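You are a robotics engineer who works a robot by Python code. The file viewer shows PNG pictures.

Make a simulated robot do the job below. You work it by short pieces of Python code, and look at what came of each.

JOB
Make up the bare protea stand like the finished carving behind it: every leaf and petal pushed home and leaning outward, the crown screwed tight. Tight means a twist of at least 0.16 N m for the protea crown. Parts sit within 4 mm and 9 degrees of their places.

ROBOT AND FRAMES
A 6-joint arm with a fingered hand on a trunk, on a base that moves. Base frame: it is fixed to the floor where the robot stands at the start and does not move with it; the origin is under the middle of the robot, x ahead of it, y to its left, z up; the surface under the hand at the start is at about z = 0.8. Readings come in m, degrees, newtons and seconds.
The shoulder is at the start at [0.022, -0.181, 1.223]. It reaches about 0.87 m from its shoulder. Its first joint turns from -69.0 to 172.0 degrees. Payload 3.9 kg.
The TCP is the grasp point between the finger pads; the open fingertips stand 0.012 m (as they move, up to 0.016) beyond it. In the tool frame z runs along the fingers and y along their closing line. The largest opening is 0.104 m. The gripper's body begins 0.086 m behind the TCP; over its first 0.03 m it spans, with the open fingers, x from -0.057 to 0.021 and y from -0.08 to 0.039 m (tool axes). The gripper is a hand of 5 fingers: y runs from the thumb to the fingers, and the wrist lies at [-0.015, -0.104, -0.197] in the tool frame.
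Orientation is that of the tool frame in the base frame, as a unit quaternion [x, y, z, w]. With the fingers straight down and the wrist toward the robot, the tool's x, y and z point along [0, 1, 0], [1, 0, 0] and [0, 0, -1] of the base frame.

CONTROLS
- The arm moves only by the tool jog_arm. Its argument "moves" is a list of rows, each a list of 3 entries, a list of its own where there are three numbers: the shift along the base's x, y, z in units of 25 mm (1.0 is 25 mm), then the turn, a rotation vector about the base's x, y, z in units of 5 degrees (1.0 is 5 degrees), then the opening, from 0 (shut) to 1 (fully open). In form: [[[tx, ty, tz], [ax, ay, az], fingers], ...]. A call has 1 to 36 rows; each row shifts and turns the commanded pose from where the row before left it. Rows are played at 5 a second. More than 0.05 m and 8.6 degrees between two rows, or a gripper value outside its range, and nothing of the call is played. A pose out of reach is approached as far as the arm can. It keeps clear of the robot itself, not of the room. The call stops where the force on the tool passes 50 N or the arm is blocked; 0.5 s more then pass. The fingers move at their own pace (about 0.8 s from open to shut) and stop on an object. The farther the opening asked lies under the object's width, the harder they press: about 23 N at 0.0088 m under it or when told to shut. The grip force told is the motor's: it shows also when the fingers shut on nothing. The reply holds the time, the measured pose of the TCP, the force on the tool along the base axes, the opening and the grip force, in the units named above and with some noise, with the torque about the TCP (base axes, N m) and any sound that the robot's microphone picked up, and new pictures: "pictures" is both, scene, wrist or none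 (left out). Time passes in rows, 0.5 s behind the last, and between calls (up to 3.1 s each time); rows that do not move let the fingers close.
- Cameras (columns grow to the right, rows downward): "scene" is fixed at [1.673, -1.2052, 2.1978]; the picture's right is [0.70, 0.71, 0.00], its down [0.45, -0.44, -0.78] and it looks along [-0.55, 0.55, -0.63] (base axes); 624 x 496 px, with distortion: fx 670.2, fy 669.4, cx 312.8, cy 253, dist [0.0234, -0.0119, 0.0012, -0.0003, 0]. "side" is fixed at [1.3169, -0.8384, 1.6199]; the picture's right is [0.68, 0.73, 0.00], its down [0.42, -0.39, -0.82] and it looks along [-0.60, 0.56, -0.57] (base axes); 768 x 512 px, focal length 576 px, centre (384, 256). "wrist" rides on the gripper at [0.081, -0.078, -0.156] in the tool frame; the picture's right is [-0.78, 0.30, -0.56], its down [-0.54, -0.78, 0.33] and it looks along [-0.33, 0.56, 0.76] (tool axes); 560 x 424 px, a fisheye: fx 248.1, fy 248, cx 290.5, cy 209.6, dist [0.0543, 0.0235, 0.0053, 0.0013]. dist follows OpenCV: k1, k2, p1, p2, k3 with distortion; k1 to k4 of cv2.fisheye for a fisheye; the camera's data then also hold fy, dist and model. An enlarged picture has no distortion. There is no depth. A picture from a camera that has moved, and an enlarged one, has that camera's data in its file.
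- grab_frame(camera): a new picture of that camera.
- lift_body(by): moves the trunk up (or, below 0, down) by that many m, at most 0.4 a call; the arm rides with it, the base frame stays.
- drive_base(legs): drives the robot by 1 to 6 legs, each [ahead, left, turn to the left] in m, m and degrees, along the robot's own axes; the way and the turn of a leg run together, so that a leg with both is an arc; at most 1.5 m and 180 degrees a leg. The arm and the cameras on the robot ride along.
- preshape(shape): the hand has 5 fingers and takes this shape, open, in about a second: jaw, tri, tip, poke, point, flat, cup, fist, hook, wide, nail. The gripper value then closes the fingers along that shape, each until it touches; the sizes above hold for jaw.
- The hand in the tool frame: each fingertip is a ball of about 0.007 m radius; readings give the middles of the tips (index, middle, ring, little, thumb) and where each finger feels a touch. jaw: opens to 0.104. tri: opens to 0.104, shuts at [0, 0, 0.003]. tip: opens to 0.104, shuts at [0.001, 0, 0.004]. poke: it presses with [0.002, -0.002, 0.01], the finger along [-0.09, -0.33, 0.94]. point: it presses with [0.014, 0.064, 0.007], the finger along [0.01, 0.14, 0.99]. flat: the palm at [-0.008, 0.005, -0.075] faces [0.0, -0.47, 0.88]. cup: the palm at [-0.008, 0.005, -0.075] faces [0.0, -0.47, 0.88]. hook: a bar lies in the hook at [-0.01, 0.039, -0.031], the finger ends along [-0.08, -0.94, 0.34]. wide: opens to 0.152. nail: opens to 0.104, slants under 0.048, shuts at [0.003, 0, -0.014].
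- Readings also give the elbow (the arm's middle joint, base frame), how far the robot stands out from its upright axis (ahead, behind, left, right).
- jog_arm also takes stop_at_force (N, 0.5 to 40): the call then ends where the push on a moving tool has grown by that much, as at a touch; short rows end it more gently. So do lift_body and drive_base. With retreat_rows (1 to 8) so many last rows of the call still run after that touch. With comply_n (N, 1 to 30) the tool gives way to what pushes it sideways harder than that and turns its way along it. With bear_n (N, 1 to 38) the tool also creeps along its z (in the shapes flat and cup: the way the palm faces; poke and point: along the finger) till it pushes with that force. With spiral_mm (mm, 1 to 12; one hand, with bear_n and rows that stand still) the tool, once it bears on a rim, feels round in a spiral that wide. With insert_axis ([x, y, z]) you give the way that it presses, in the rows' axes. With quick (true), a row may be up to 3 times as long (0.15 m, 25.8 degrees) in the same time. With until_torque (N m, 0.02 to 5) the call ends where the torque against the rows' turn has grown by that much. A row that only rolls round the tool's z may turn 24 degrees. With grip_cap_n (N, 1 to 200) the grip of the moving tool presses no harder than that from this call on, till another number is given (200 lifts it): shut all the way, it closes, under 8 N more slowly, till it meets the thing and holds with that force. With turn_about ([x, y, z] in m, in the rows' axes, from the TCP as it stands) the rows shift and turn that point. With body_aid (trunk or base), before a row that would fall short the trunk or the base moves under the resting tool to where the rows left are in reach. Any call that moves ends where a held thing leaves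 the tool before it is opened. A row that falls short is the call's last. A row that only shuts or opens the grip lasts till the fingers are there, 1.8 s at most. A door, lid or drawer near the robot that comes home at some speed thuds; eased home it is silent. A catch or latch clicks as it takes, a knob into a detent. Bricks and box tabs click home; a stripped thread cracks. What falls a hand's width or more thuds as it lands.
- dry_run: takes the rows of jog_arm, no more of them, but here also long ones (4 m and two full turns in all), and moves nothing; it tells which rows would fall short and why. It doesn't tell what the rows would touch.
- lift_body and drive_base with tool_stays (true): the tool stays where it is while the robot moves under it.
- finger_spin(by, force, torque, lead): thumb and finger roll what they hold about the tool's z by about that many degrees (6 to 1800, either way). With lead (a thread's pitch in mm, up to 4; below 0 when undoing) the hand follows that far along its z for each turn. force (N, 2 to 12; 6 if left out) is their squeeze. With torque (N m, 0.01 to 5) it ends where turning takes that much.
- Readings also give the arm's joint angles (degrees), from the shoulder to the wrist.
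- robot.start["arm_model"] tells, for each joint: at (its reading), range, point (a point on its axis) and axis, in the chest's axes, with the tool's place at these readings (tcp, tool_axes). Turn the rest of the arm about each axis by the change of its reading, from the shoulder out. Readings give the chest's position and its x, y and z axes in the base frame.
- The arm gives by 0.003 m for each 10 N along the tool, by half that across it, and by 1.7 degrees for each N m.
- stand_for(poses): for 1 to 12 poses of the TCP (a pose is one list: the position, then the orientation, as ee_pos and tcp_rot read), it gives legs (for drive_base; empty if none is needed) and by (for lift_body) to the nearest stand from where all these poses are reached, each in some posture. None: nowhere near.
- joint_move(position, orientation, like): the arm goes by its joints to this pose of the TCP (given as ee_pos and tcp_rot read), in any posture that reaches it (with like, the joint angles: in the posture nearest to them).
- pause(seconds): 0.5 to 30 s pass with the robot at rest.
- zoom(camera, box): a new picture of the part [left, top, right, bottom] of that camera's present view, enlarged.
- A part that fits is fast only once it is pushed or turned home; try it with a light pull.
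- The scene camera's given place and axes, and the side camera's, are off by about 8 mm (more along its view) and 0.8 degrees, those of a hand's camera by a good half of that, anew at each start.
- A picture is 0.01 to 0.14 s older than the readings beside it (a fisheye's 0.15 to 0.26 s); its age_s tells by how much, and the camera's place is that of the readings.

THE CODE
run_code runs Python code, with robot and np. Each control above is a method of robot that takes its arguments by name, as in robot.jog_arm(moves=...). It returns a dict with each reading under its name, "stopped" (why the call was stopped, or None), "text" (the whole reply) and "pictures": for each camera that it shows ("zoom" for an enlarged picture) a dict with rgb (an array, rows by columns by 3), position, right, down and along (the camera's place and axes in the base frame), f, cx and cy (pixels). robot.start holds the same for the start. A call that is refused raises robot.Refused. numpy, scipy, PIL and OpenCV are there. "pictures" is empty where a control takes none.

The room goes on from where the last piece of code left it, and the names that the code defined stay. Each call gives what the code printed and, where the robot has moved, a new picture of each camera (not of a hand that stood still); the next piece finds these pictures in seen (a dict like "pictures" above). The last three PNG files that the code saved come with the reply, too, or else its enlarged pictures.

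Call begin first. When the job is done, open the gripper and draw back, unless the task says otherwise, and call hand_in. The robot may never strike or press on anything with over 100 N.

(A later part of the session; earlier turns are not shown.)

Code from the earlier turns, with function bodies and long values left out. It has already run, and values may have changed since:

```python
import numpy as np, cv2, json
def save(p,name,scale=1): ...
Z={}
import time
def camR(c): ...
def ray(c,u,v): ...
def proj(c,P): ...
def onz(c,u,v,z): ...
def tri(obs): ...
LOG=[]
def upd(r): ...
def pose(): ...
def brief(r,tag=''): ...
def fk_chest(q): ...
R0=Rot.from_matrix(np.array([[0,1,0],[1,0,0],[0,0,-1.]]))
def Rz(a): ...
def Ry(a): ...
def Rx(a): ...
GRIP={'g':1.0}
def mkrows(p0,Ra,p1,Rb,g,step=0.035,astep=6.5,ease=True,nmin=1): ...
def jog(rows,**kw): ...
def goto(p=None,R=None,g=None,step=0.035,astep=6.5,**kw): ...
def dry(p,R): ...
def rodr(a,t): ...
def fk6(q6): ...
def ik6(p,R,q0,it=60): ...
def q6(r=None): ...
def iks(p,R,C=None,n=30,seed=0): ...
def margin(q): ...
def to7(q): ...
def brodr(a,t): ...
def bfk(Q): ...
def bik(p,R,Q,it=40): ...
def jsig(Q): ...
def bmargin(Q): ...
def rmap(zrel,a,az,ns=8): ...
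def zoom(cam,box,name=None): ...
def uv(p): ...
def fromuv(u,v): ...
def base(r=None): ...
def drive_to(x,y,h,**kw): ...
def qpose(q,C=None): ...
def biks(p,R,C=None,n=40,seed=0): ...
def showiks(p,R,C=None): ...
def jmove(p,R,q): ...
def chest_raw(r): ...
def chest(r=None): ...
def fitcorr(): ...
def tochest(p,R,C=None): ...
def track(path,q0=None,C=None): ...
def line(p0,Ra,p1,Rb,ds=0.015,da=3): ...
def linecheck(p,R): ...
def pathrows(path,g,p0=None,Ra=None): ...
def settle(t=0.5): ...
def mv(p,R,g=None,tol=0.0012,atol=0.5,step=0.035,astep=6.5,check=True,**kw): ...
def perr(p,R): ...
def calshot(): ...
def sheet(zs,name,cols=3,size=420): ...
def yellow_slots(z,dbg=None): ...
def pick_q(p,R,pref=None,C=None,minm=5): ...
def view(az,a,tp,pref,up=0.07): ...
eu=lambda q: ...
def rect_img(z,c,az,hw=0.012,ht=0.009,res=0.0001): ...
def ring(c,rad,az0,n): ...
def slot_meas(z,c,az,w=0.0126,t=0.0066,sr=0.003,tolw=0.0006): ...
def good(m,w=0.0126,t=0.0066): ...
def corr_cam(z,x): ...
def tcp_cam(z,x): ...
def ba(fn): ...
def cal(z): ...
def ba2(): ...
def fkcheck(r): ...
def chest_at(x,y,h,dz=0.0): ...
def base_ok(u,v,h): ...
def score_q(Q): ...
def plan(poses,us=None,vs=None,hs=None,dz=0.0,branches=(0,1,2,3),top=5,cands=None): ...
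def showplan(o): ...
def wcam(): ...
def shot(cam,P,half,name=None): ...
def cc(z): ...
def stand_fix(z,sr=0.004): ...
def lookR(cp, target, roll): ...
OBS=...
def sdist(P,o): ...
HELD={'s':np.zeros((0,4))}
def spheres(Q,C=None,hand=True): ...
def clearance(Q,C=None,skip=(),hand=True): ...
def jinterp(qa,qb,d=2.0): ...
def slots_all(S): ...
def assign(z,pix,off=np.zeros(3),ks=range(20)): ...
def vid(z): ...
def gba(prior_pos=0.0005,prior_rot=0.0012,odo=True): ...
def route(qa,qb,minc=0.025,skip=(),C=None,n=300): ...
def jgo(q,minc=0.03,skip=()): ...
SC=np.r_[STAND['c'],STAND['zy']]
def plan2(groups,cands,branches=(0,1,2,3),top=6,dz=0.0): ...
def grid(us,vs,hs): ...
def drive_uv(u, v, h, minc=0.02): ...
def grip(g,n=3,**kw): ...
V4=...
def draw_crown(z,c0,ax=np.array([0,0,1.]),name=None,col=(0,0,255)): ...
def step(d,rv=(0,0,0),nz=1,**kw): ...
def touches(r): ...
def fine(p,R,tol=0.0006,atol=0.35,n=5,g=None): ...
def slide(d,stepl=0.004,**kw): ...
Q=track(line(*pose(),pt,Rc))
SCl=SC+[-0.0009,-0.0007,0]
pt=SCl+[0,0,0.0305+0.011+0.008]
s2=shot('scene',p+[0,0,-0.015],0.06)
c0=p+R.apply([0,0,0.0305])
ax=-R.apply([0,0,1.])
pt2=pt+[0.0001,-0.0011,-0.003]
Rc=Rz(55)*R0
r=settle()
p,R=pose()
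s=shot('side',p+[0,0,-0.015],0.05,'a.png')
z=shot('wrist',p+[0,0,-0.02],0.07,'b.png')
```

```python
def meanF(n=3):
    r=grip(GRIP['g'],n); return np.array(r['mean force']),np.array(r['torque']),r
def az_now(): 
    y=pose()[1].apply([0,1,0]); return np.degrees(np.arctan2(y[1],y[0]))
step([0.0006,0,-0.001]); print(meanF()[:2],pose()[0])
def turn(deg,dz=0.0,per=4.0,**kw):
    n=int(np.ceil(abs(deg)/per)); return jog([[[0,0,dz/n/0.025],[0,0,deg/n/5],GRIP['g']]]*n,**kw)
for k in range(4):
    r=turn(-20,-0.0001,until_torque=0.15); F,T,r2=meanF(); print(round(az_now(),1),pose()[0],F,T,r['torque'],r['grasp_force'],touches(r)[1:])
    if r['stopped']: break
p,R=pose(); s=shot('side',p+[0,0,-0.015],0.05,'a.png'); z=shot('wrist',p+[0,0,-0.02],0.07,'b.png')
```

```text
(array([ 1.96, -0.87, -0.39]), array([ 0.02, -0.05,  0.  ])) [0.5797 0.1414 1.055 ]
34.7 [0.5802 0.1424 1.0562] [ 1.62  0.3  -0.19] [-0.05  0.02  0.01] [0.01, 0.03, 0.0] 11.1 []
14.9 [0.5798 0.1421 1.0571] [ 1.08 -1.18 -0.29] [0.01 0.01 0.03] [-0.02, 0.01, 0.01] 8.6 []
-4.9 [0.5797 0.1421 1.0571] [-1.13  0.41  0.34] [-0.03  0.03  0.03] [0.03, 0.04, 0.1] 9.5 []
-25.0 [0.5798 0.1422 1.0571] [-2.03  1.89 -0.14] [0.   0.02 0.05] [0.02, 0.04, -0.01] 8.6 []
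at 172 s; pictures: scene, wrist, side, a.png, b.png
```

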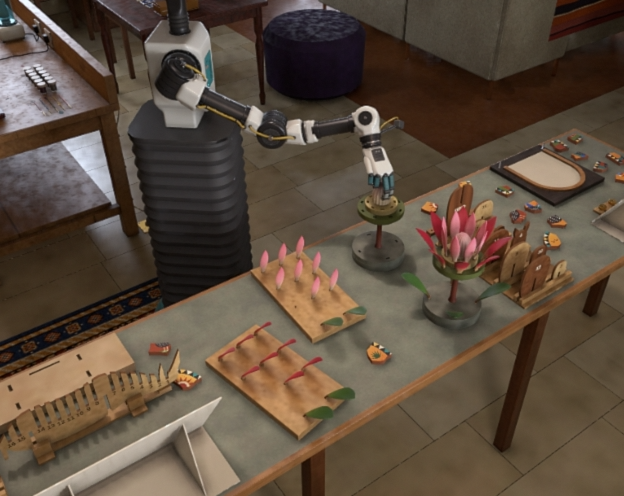

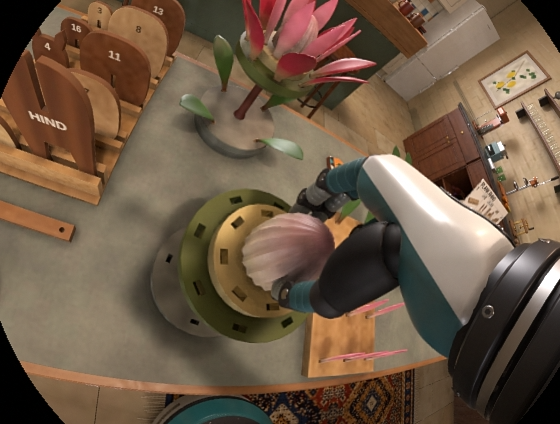

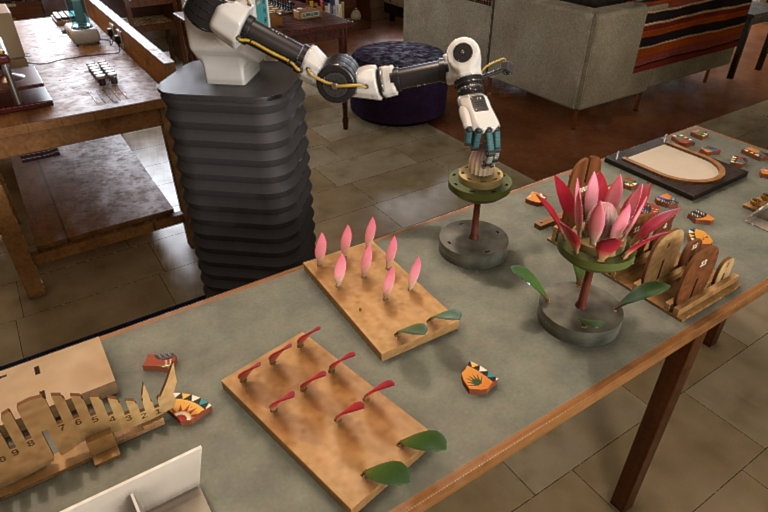

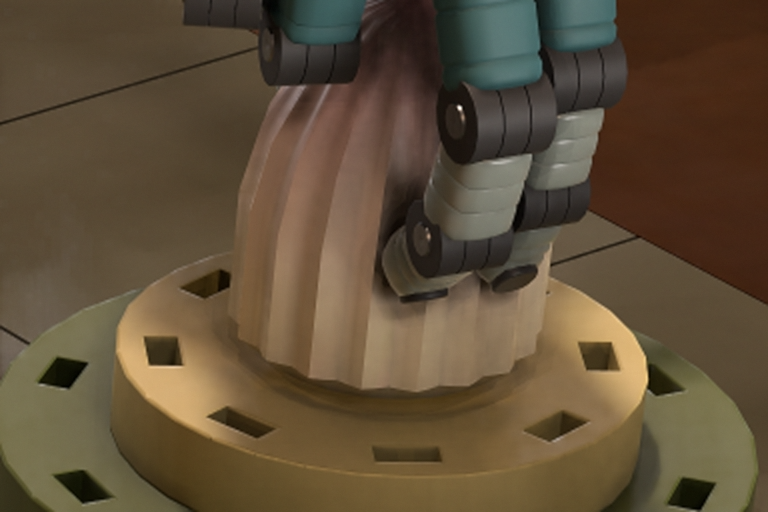

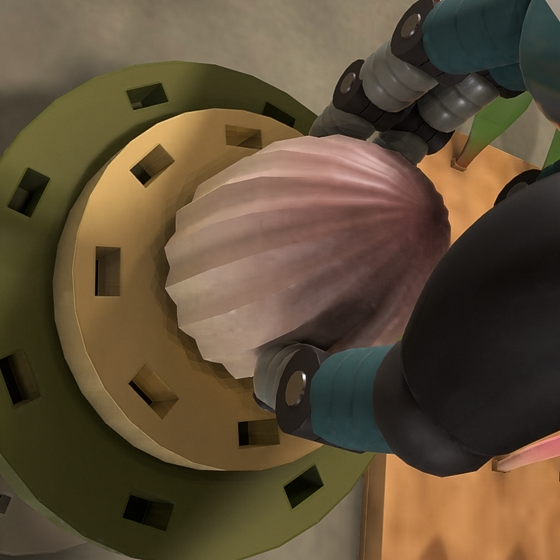

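```python
CC=np.array([0.5793,0.1424,1.0545]); BOX=None; CRS=[]
def crown_pic():
    s=shot('side',SC+[0,0,0.015],0.04); CRS.append(s); return s
def stroke(zc,tq=0.12,deg=-84,g=0.41):
    grip(0.70,2)
    R=Rz(60)*R0; p=np.r_[CC[:2],zc]
    mv(p,R,astep=7); fine(p,R,0.0008,0.6,3); crown_pic()
    jog([[[0,0,0],[0,0,0],x] for x in (0.58,0.5,0.45,g,g)])
    r=turn(deg,-0.0002,until_torque=tq); F,T,r2=meanF()
    print(round(az_now(),1),pose()[0],F,T,r['torque'],r['grasp_force'],touches(r)[1:])
    return r
for k in range(5):
    r=stroke(1.0545-0.0002*k)
    if r['stopped']: break
sheet(CRS,'a.png',3,500)
```

```text
-23.8 [0.5792 0.1428 1.057 ] [-2.44  1.61 -0.03] [0.   0.01 0.03] [0.04, 0.05, 0.04] 12.9 []
-23.9 [0.5778 0.1425 1.0544] [-0.77  3.51  0.7 ] [0.04 0.09 0.01] [0.02, 0.08, 0.03] 13.9 []
-23.8 [0.5795 0.1448 1.054 ] [-2.86  2.94  0.15] [0.04 0.05 0.05] [-0.01, 0.06, 0.03] 13.9 []
-24.2 [0.5798 0.1447 1.0547] [2.33 2.37 0.86] [ 0.04 -0.01  0.01] [0.01, -0.03, 0.0] 10.2 []
-23.8 [0.5788 0.1427 1.0535] [-1.58  1.32 -0.28] [0.   0.01 0.01] [-0.01, -0.04, 0.03] 12.3 []
at 241 s; pictures: scene, wrist, side, a.png
```

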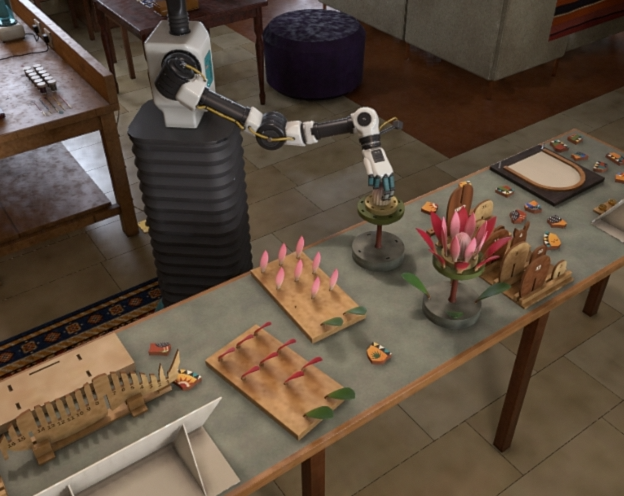

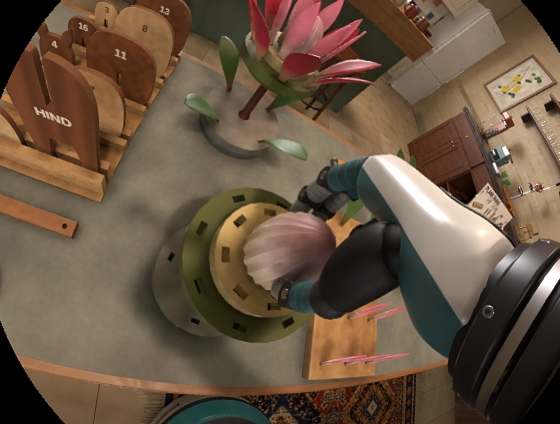

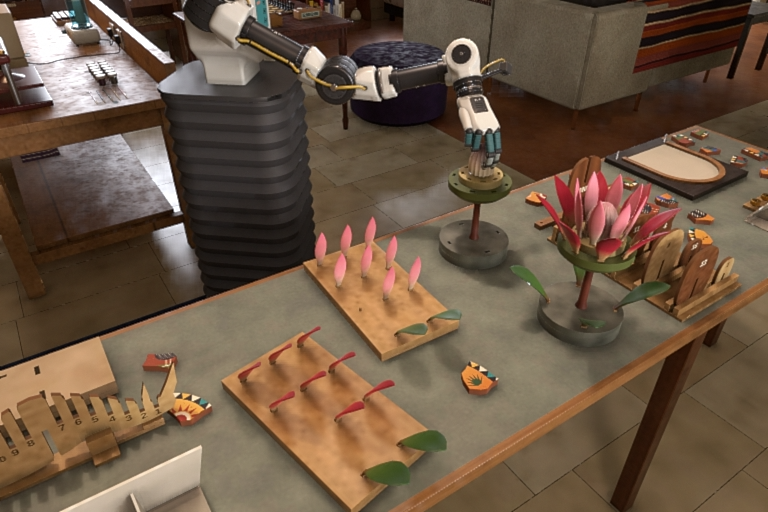

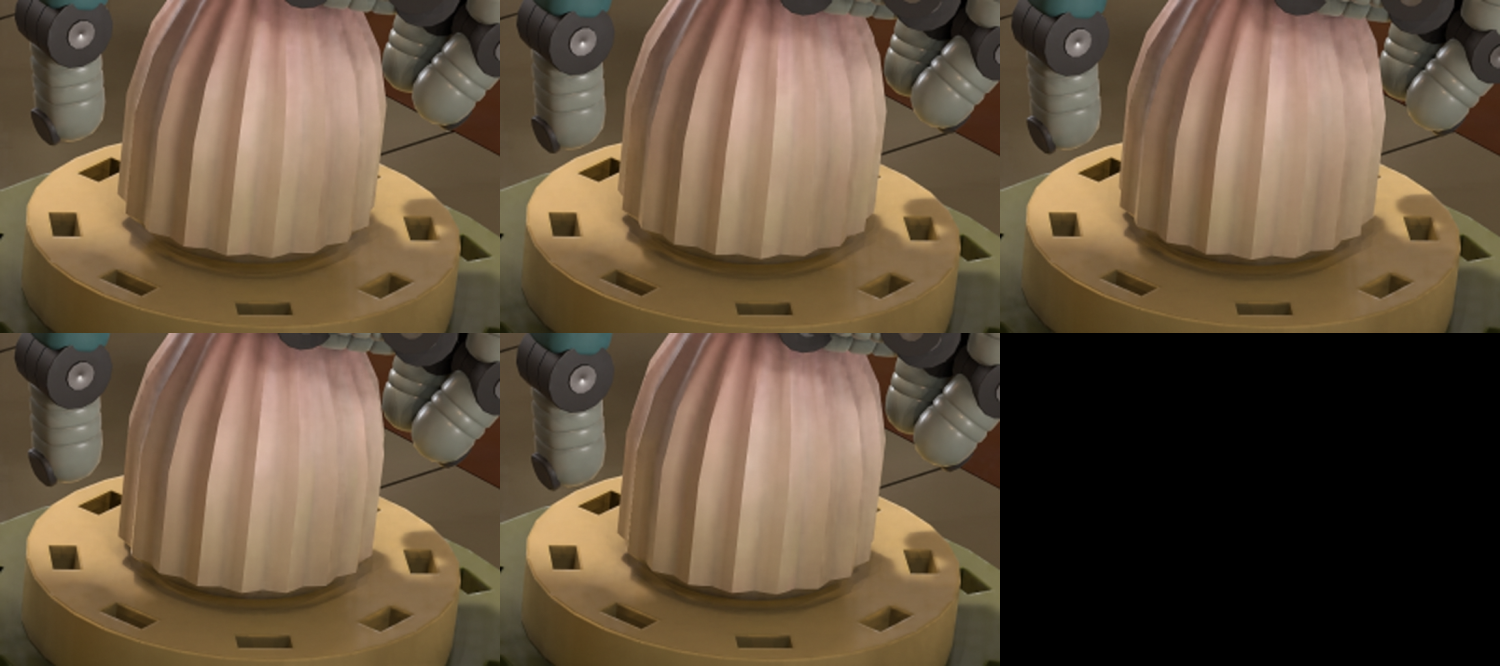

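```python
t0=time.time()
for k in range(8):
    r=stroke(1.0535-0.00019*k)
    if r['stopped']: break
sheet(CRS[-9:],'a.png',3,500); print(time.time()-t0)
```

```text
-24.2 [0.5784 0.1432 1.0548] [ 0.35  3.   -0.31] [-0.04 -0.05  0.06] [0.0, -0.05, 0.08] 12.8 []
-24.1 [0.5775 0.1442 1.0545] [0.32 3.06 2.05] [ 0.01 -0.01  0.03] [0.05, 0.04, 0.05] 11.8 []
-23.9 [0.579  0.1419 1.0535] [-0.14  1.02  0.44] [0.01 0.03 0.06] [-0.01, 0.06, 0.07] 12.7 []
-24.1 [0.5785 0.1435 1.0534] [-0.67  3.23 -0.2 ] [-0.01  0.05  0.01] [-0.01, 0.01, 0.06] 13.1 []
-23.8 [0.5791 0.1432 1.0531] [0.02 5.86 0.13] [0.06 0.06 0.05] [0.05, 0.03, -0.03] 11.8 []
-23.7 [0.5796 0.1428 1.0522] [ 0.25  0.85 -0.01] [ 0.   -0.01 -0.02] [0.0, 0.0, 0.05] 11.1 []
STOPPED stopped in row 18: the torque grew by the amount asked; the commanded pose is now the measured one
-7.7 [0.5779 0.1423 1.0534] [-0.51  1.4   0.17] [-0.04 -0.06  0.05] [0.0, -0.04, 0.06] 13.5 ['stopped in row 18: the torque grew by the amount asked; the commanded pose is now the measured one']
116.49678015708923
at 335 s; pictures: scene, wrist, side, a.png
```

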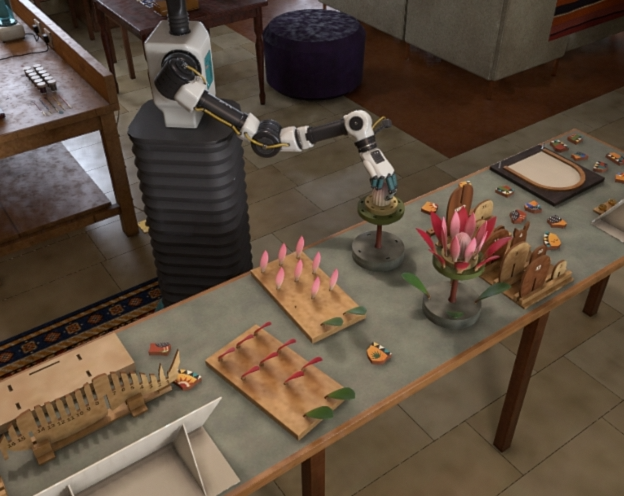

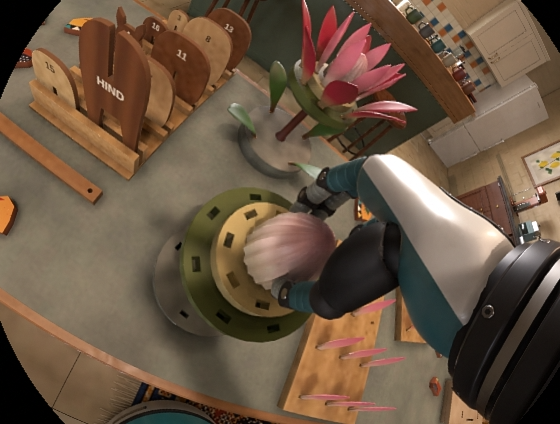

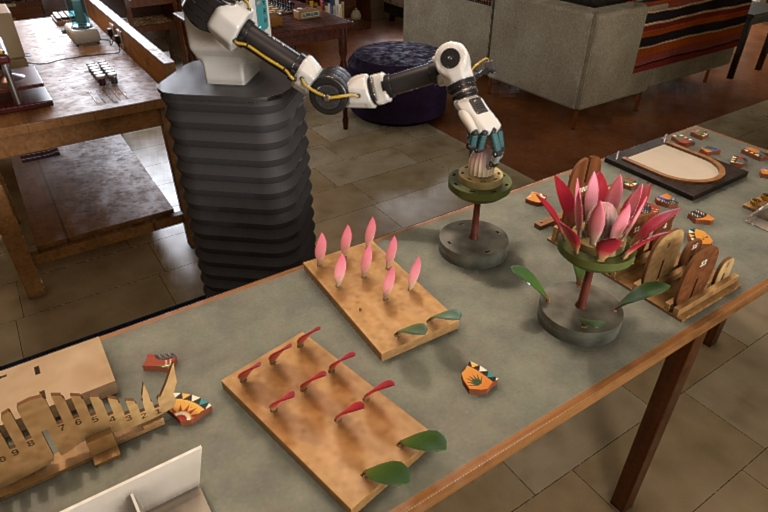

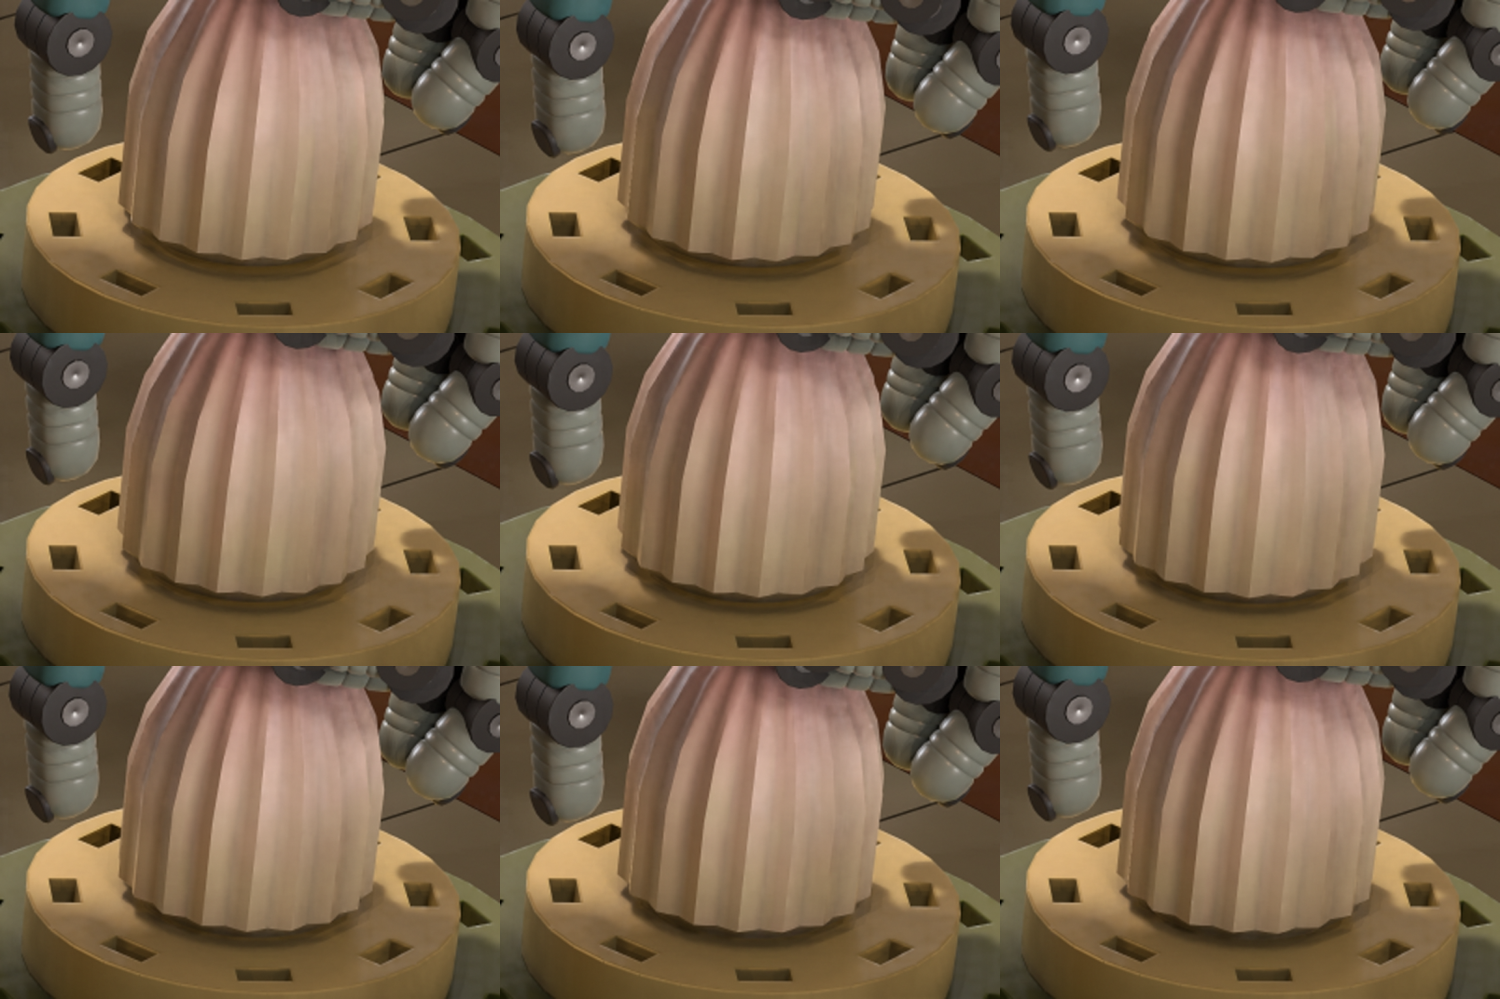

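```python
def meanT(n=5):
    T=[];F=[]
    for i in range(n):
        r=settle(0.5); T.append(r['torque']); F.append(r['mean force'])
    return np.mean(T,0),np.mean(F,0)
print(meanT())
for k in range(4):
    r=turn(-4,0,per=2,until_torque=0.15); T,F=meanT(4); print(round(az_now(),1),T,F,r['grasp_force'],touches(r))
    if T[2]>0.12: break
sheet([crown_pic()],'a.png',1,700)
```

```text
(array([-0.004, -0.072,  0.072]), array([-0.352,  1.076,  0.304]))
-11.8 [-0.0125 -0.045   0.06  ] [0.065  0.85   2.0125] 12.7 ['touch: [[0.009, 0.0265, 0.0053], [-0.0089, 0.028, 0.0056], -, -, [-0.0007, -0.0259, 0.0047]]']
-15.4 [-0.015  -0.0675  0.09  ] [ 0.2325 -1.5475  0.735 ] 11.8 ['touch: [[0.0079, 0.027, 0.0055], [-0.0062, 0.0284, 0.0051], -, -, [-0.0006, -0.0267, 0.0037]]']
-19.4 [-0.02   -0.0375  0.1725] [-1.5775 -3.5575  2.2875] 9.5 ['touch: [[0.0071, 0.0267, 0.0054], [-0.0061, 0.0272, 0.0042], -, -, [-0.0009, -0.0255, 0.0031]]']
at 345 s; pictures: scene, wrist, side, a.png
```

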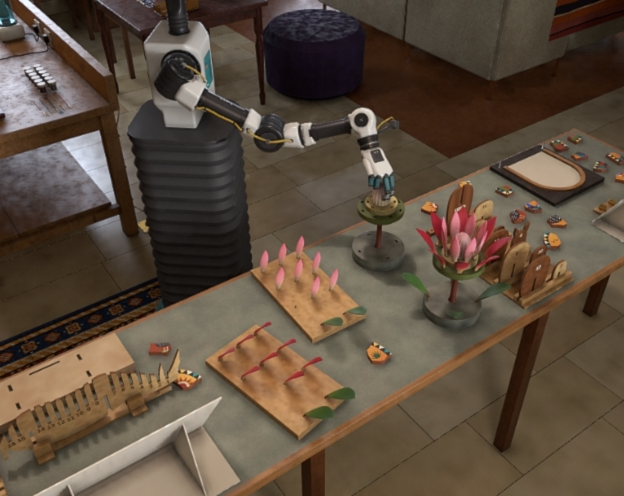

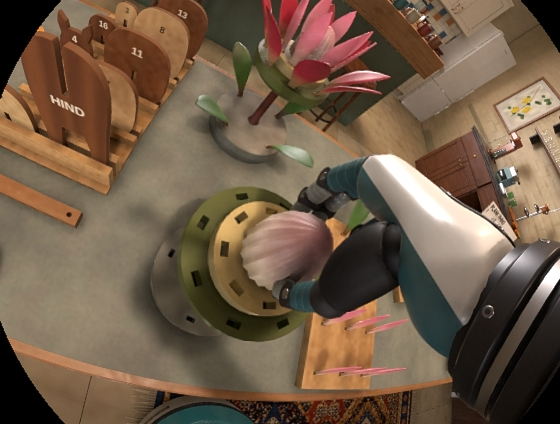

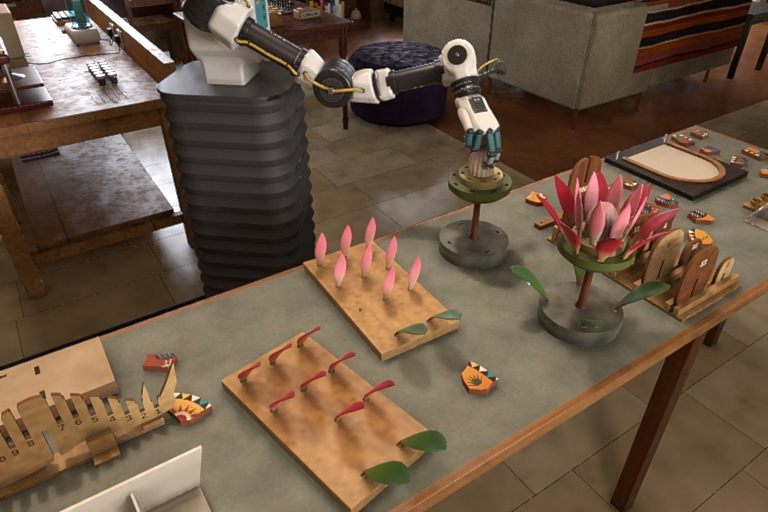

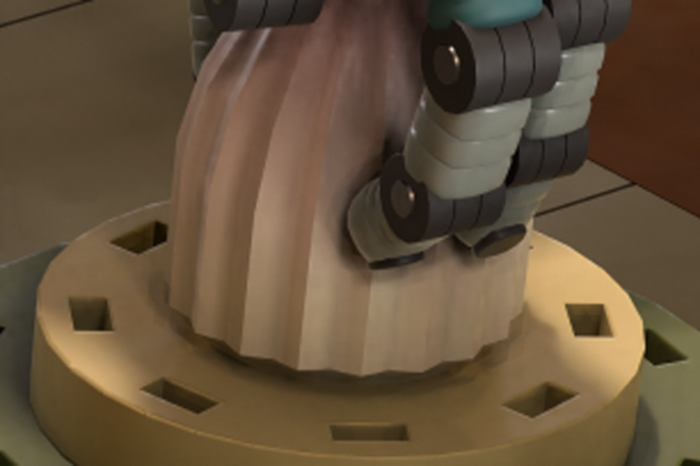

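```python
r=grip(0.36,3); T,F=meanT(4); print(T,F,r['grasp_force'])
pics=[crown_pic()]
for k in range(8):
    if T[2]>0.235: break
    r=turn(-2,0,per=1,until_torque=0.2); T,F=meanT(5); print(round(az_now(),1),T,F,r['grasp_force'],touches(r)[1:]); pics.append(crown_pic())
sheet(pics,'a.png',3,500)
```

```text
[-0.04  -0.045  0.195] [-1.97  -4.085  2.52 ] 15.5
-21.3 [-0.05  -0.082  0.144] [-2.028 -4.286  2.484] 17.3 []
-23.2 [-0.018 -0.052  0.238] [-3.224 -2.792  2.878] 16.6 []
at 355 s; pictures: scene, wrist, side, a.png
```

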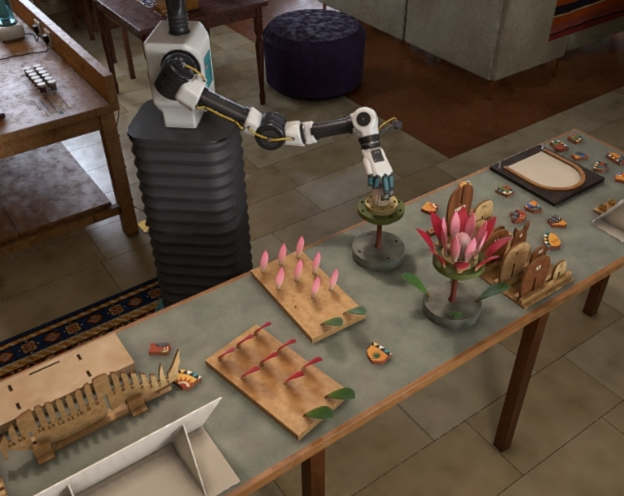

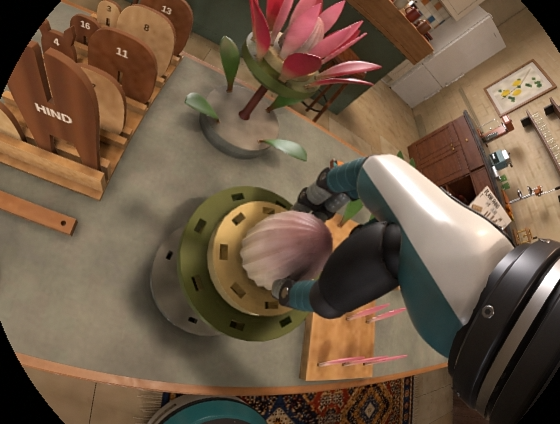

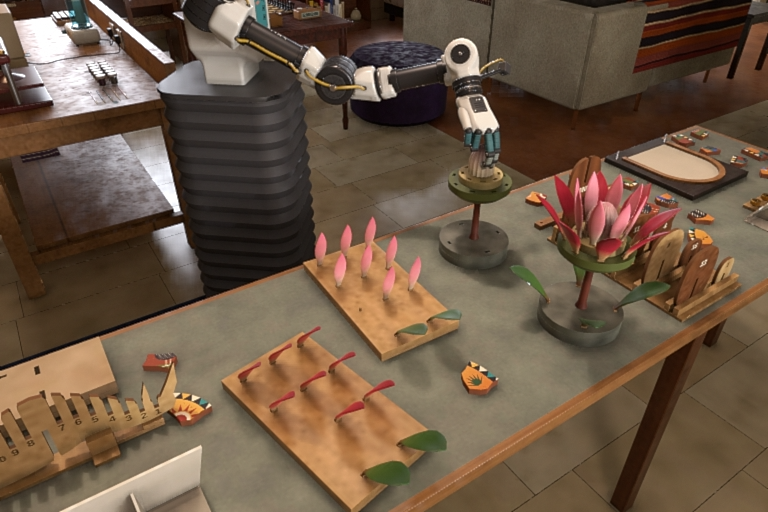

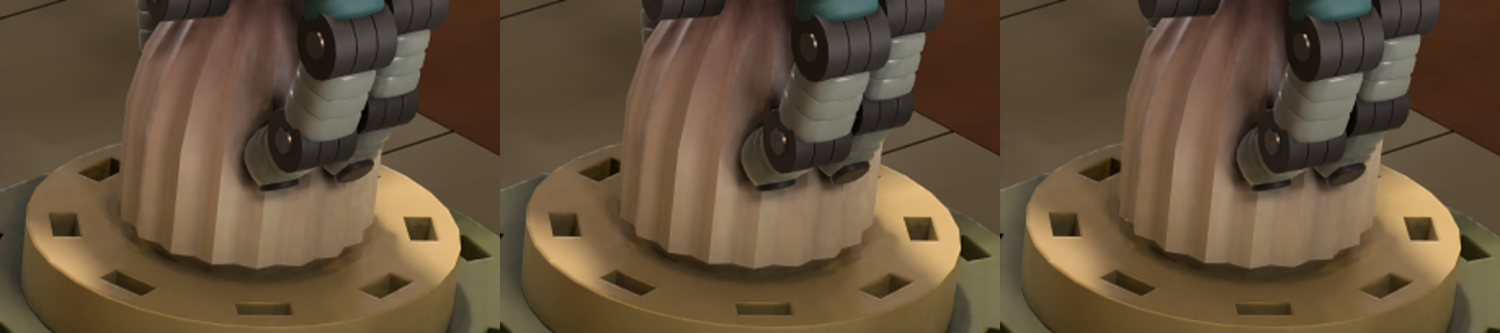

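```python
for k in range(2):
    r=turn(-2,0,per=1,until_torque=0.2); T,F=meanT(6); print(round(az_now(),1),T,F,r['grasp_force'],touches(r)[1:]); pics.append(crown_pic())
    if T[2]>0.28: break
r=jog([[[0,0,0],[0,0,0],x] for x in (0.45,0.55,0.65,0.75,0.75)]); print(touches(r)); print('zero',meanT(6))
pics.append(crown_pic()); sheet(pics,'a.png',3,500)
print([l for x in LOG for l in x['text'].split('\n') if 'sound' in l or 'heard' in l or 'crack' in l])
```

```text
-25.1 [-0.03   -0.015   0.2367] [-4.6717 -3.6083  1.4933] 17.1 []
-27.5 [-0.0283 -0.0317  0.2633] [-4.8867 -1.82    1.7   ] 16.5 []
[]
zero (array([ 0.005 ,  0.0133, -0.0033]), array([ 0.115 ,  0.0983, -0.2567]))
[]
at 368 s; pictures: scene, wrist, side, a.png
```

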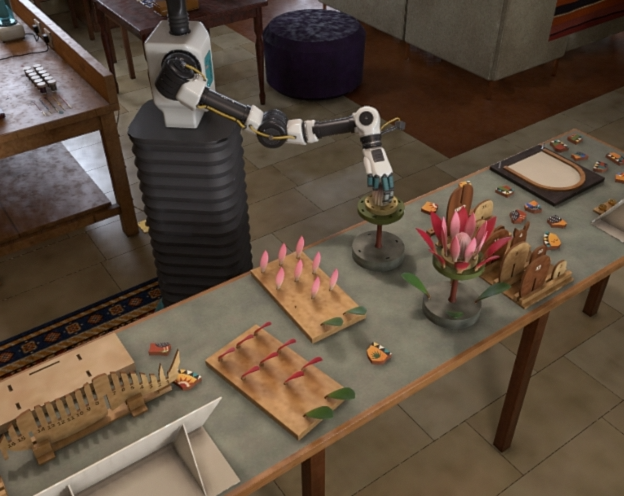

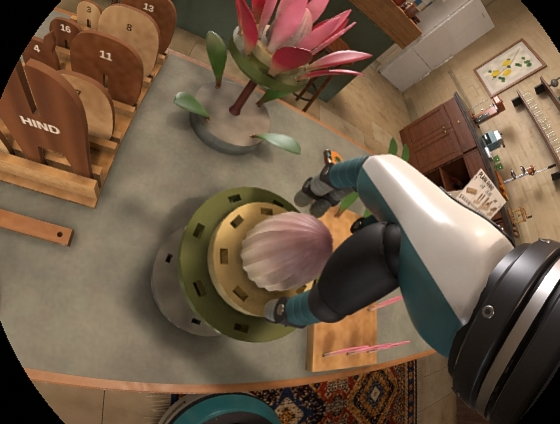

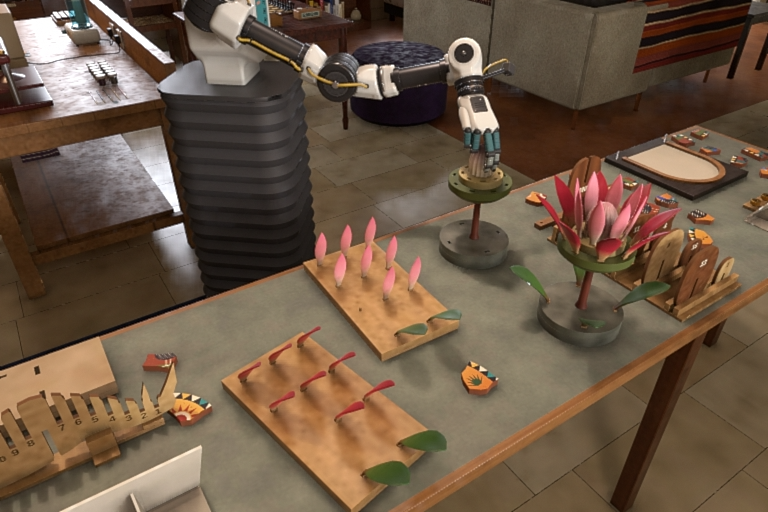

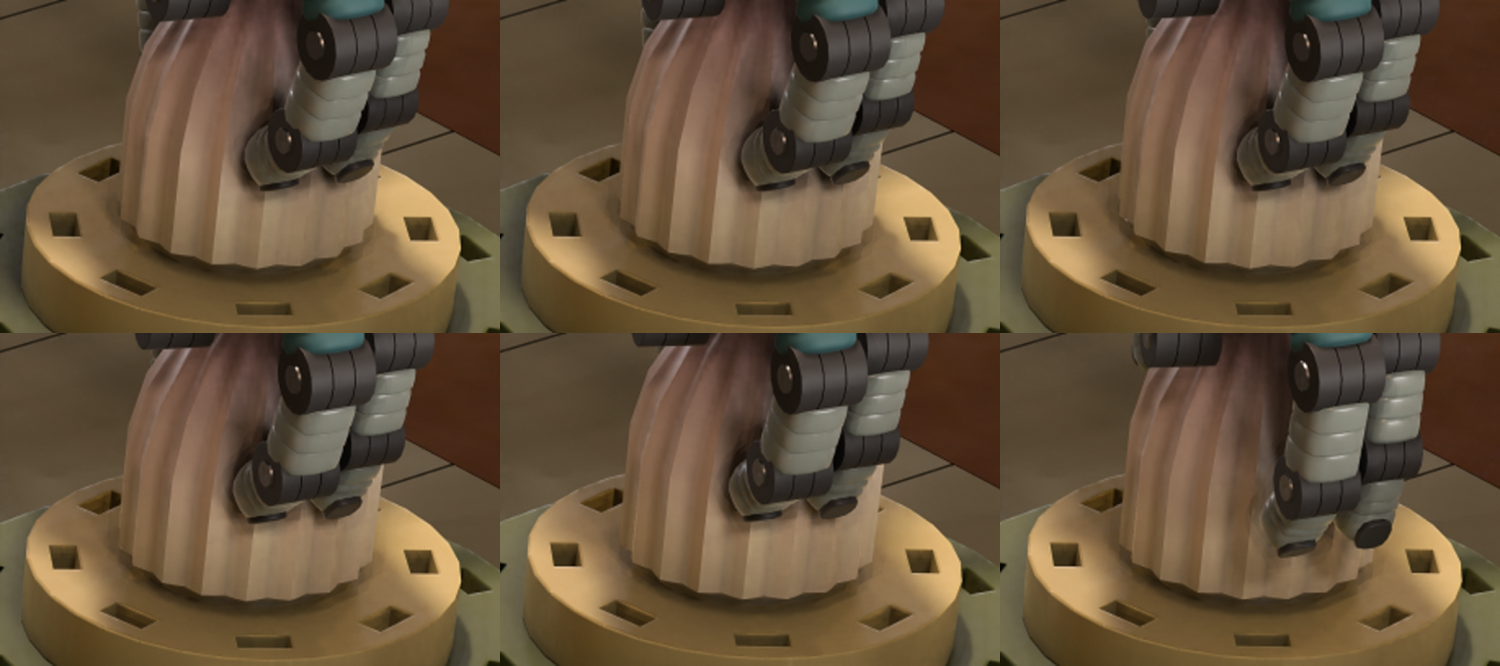

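```python
HELD['s']=np.zeros((0,4)); OBS['stand']=('c',[0.58,0.144],0.085,1.10)
p,R=pose(); mv(p+[0,0,0.10],R,step=0.02)
Rv=Rz(45)*R0; mv([0.57,0.13,1.17],Rv); grip(0.2); settle()
p,R=pose()
hs=shot('side',p+R.apply([0,-0.03,-0.09]),0.13); 
def draw_pts(z,P,col=(0,0,255),im=None,rad=None):
    c=cc(z); im=np.asarray(z['rgb']).copy() if im is None else im
    for k,(u,v) in enumerate(proj(c,P)):
        rr=2 if rad is None else rad[k]*c['f']/np.linalg.norm(np.atleast_2d(P)[k]-c['position'])
        cv2.circle(im,(int(u*16),int(v*16)),int(rr*16),col,1,cv2.LINE_AA,4)
    return im
im=np.asarray(hs['rgb']).copy(); c=cc(hs)
for y in np.arange(-0.14,0.081,0.02):
    px=proj(c,p+R.apply([[-0.015,y,-0.26],[-0.015,y,0.02]])); cv2.line(im,*[tuple(np.round(a).astype(int)) for a in px],(255,255,0) if abs(y)<1e-6 else (0,120,255),1,cv2.LINE_AA)
for zz in np.arange(-0.26,0.021,0.02):
    px=proj(c,p+R.apply([[-0.015,-0.14,zz],[-0.015,0.08,zz]])); cv2.line(im,*[tuple(np.round(a).astype(int)) for a in px],(255,255,0) if abs(zz)<1e-6 else (0,120,255),1,cv2.LINE_AA)
sheet([im],'a.png',1,1400)
V6=dict(rk=shot('wrist',[0.68,0.33,0.85],0.16,'b.png'),rs=shot('side',[0.70,0.33,0.88],0.14,'c.png'),full=dict(robot.grab_frame(camera='wrist')['pictures']['wrist'],cam='wrist',tcp=pose()))
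```

```text
at 376 s; pictures: scene, wrist, side, a.png, b.png, c.png
```

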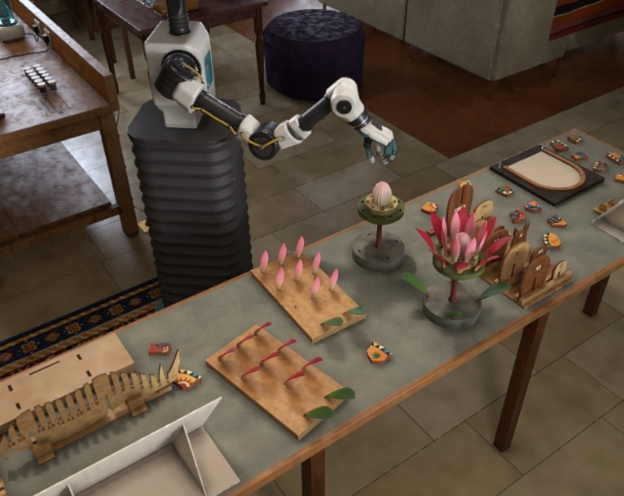

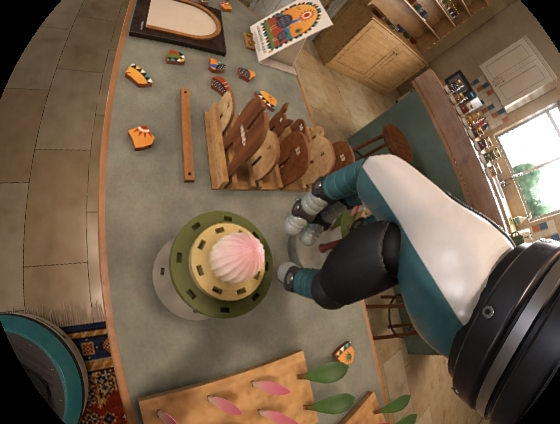

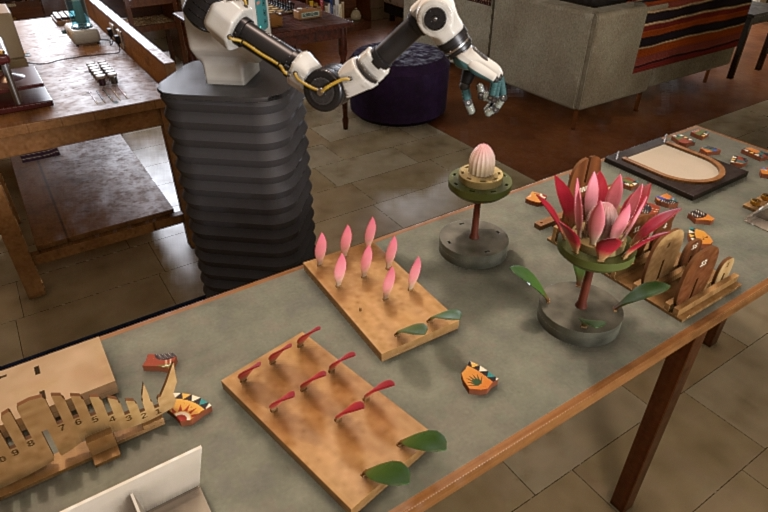

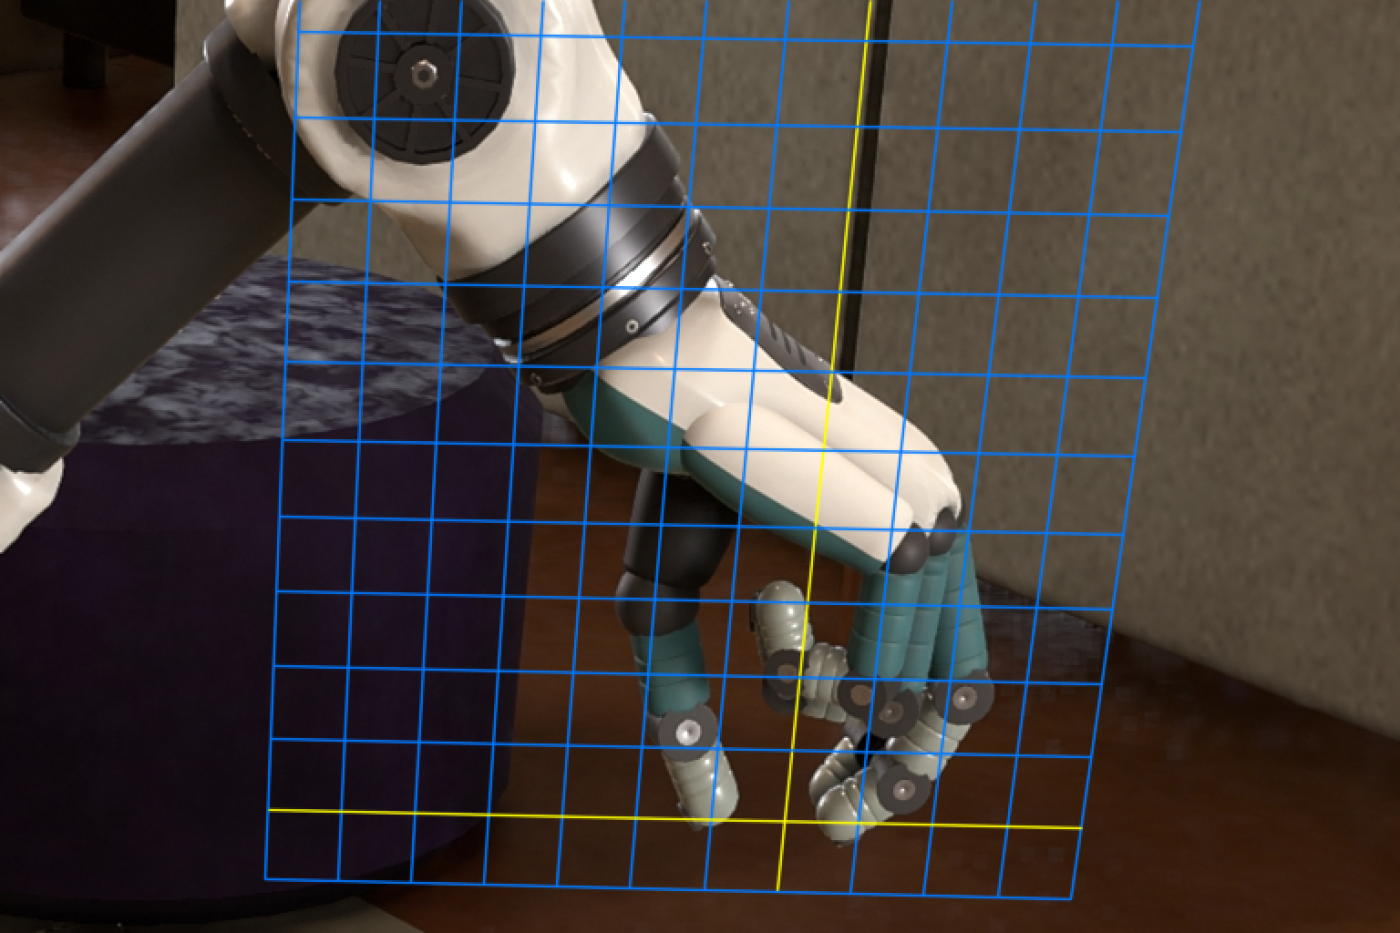

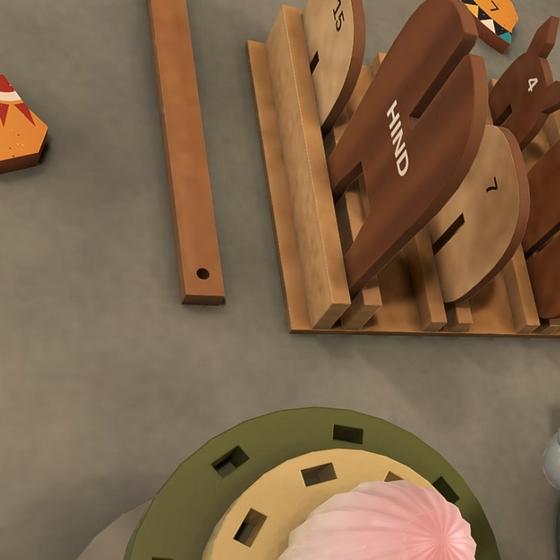

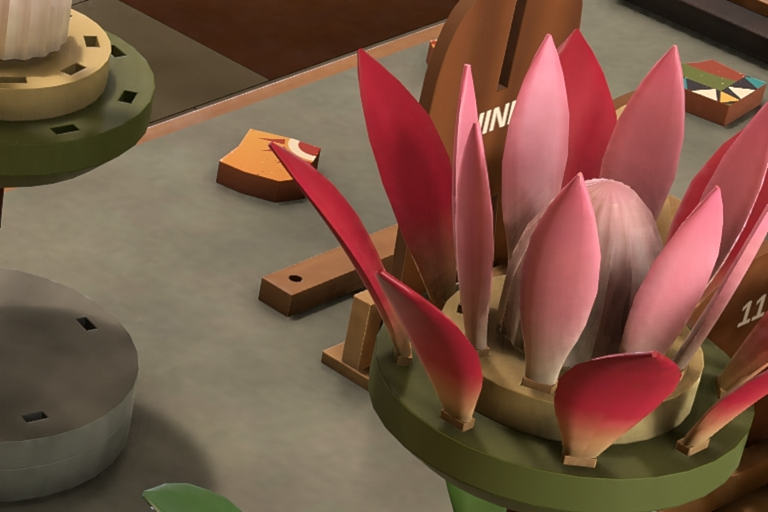

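```python
c=cc(V6['rk']); s=cc(V6['rs'])
print('rack corner',tri([(c,290,332),(s,322,352)]),'stick',tri([(c,203,273),(s,296,278)]))
print('rail',onz(c,335,305,0.845),onz(c,285,8,0.845),'plate',onz(c,248,43,0.81),onz(c,558,333,0.81))
# HIND plate lies in the plane of the rail
P0=onz(c,352,290,0.83); d=onz(c,285,8,0.845)-onz(c,335,305,0.845); n=np.array([d[1],-d[0],0]); n/=np.linalg.norm(n)
for u,v in [(352,290),(420,222),(475,150),(480,58),(462,5),(420,5),(335,150)]:
    r_=ray(c,u,v); print((c['position']+r_*((P0-c['position'])@n)/(r_@n)).round(3))
m=cc(V4['m']); ml=cc(V4['ml'])
print('model stem',onz(ml,275,302,0.8444),onz(cc(Z['model']),336,385,0.8444))
```

```text
rack corner (array([0.6778, 0.3233, 0.8111]), [0.002065585660246935, 0.0020655856602471052]) stick (array([0.6305, 0.3658, 0.8195]), [0.0014692199477254564, 0.0014692199477254842])
rail [0.6961 0.3235 0.845 ] [0.7309 0.5534 0.845 ] plate [0.7126 0.5487 0.81  ] [0.8977 0.2926 0.81  ]
[0.719 0.339 0.83 ]
[0.718 0.333 0.935]
[0.719 0.337 1.004]
[0.725 0.378 1.026]
[0.731 0.414 1.021]
[0.735 0.446 0.983]
[0.735 0.44  0.842]
model stem [0.9066 0.1037 0.8444] [0.9061 0.109  0.8444]
at 376 s; pictures: none, as the robot has not moved
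```

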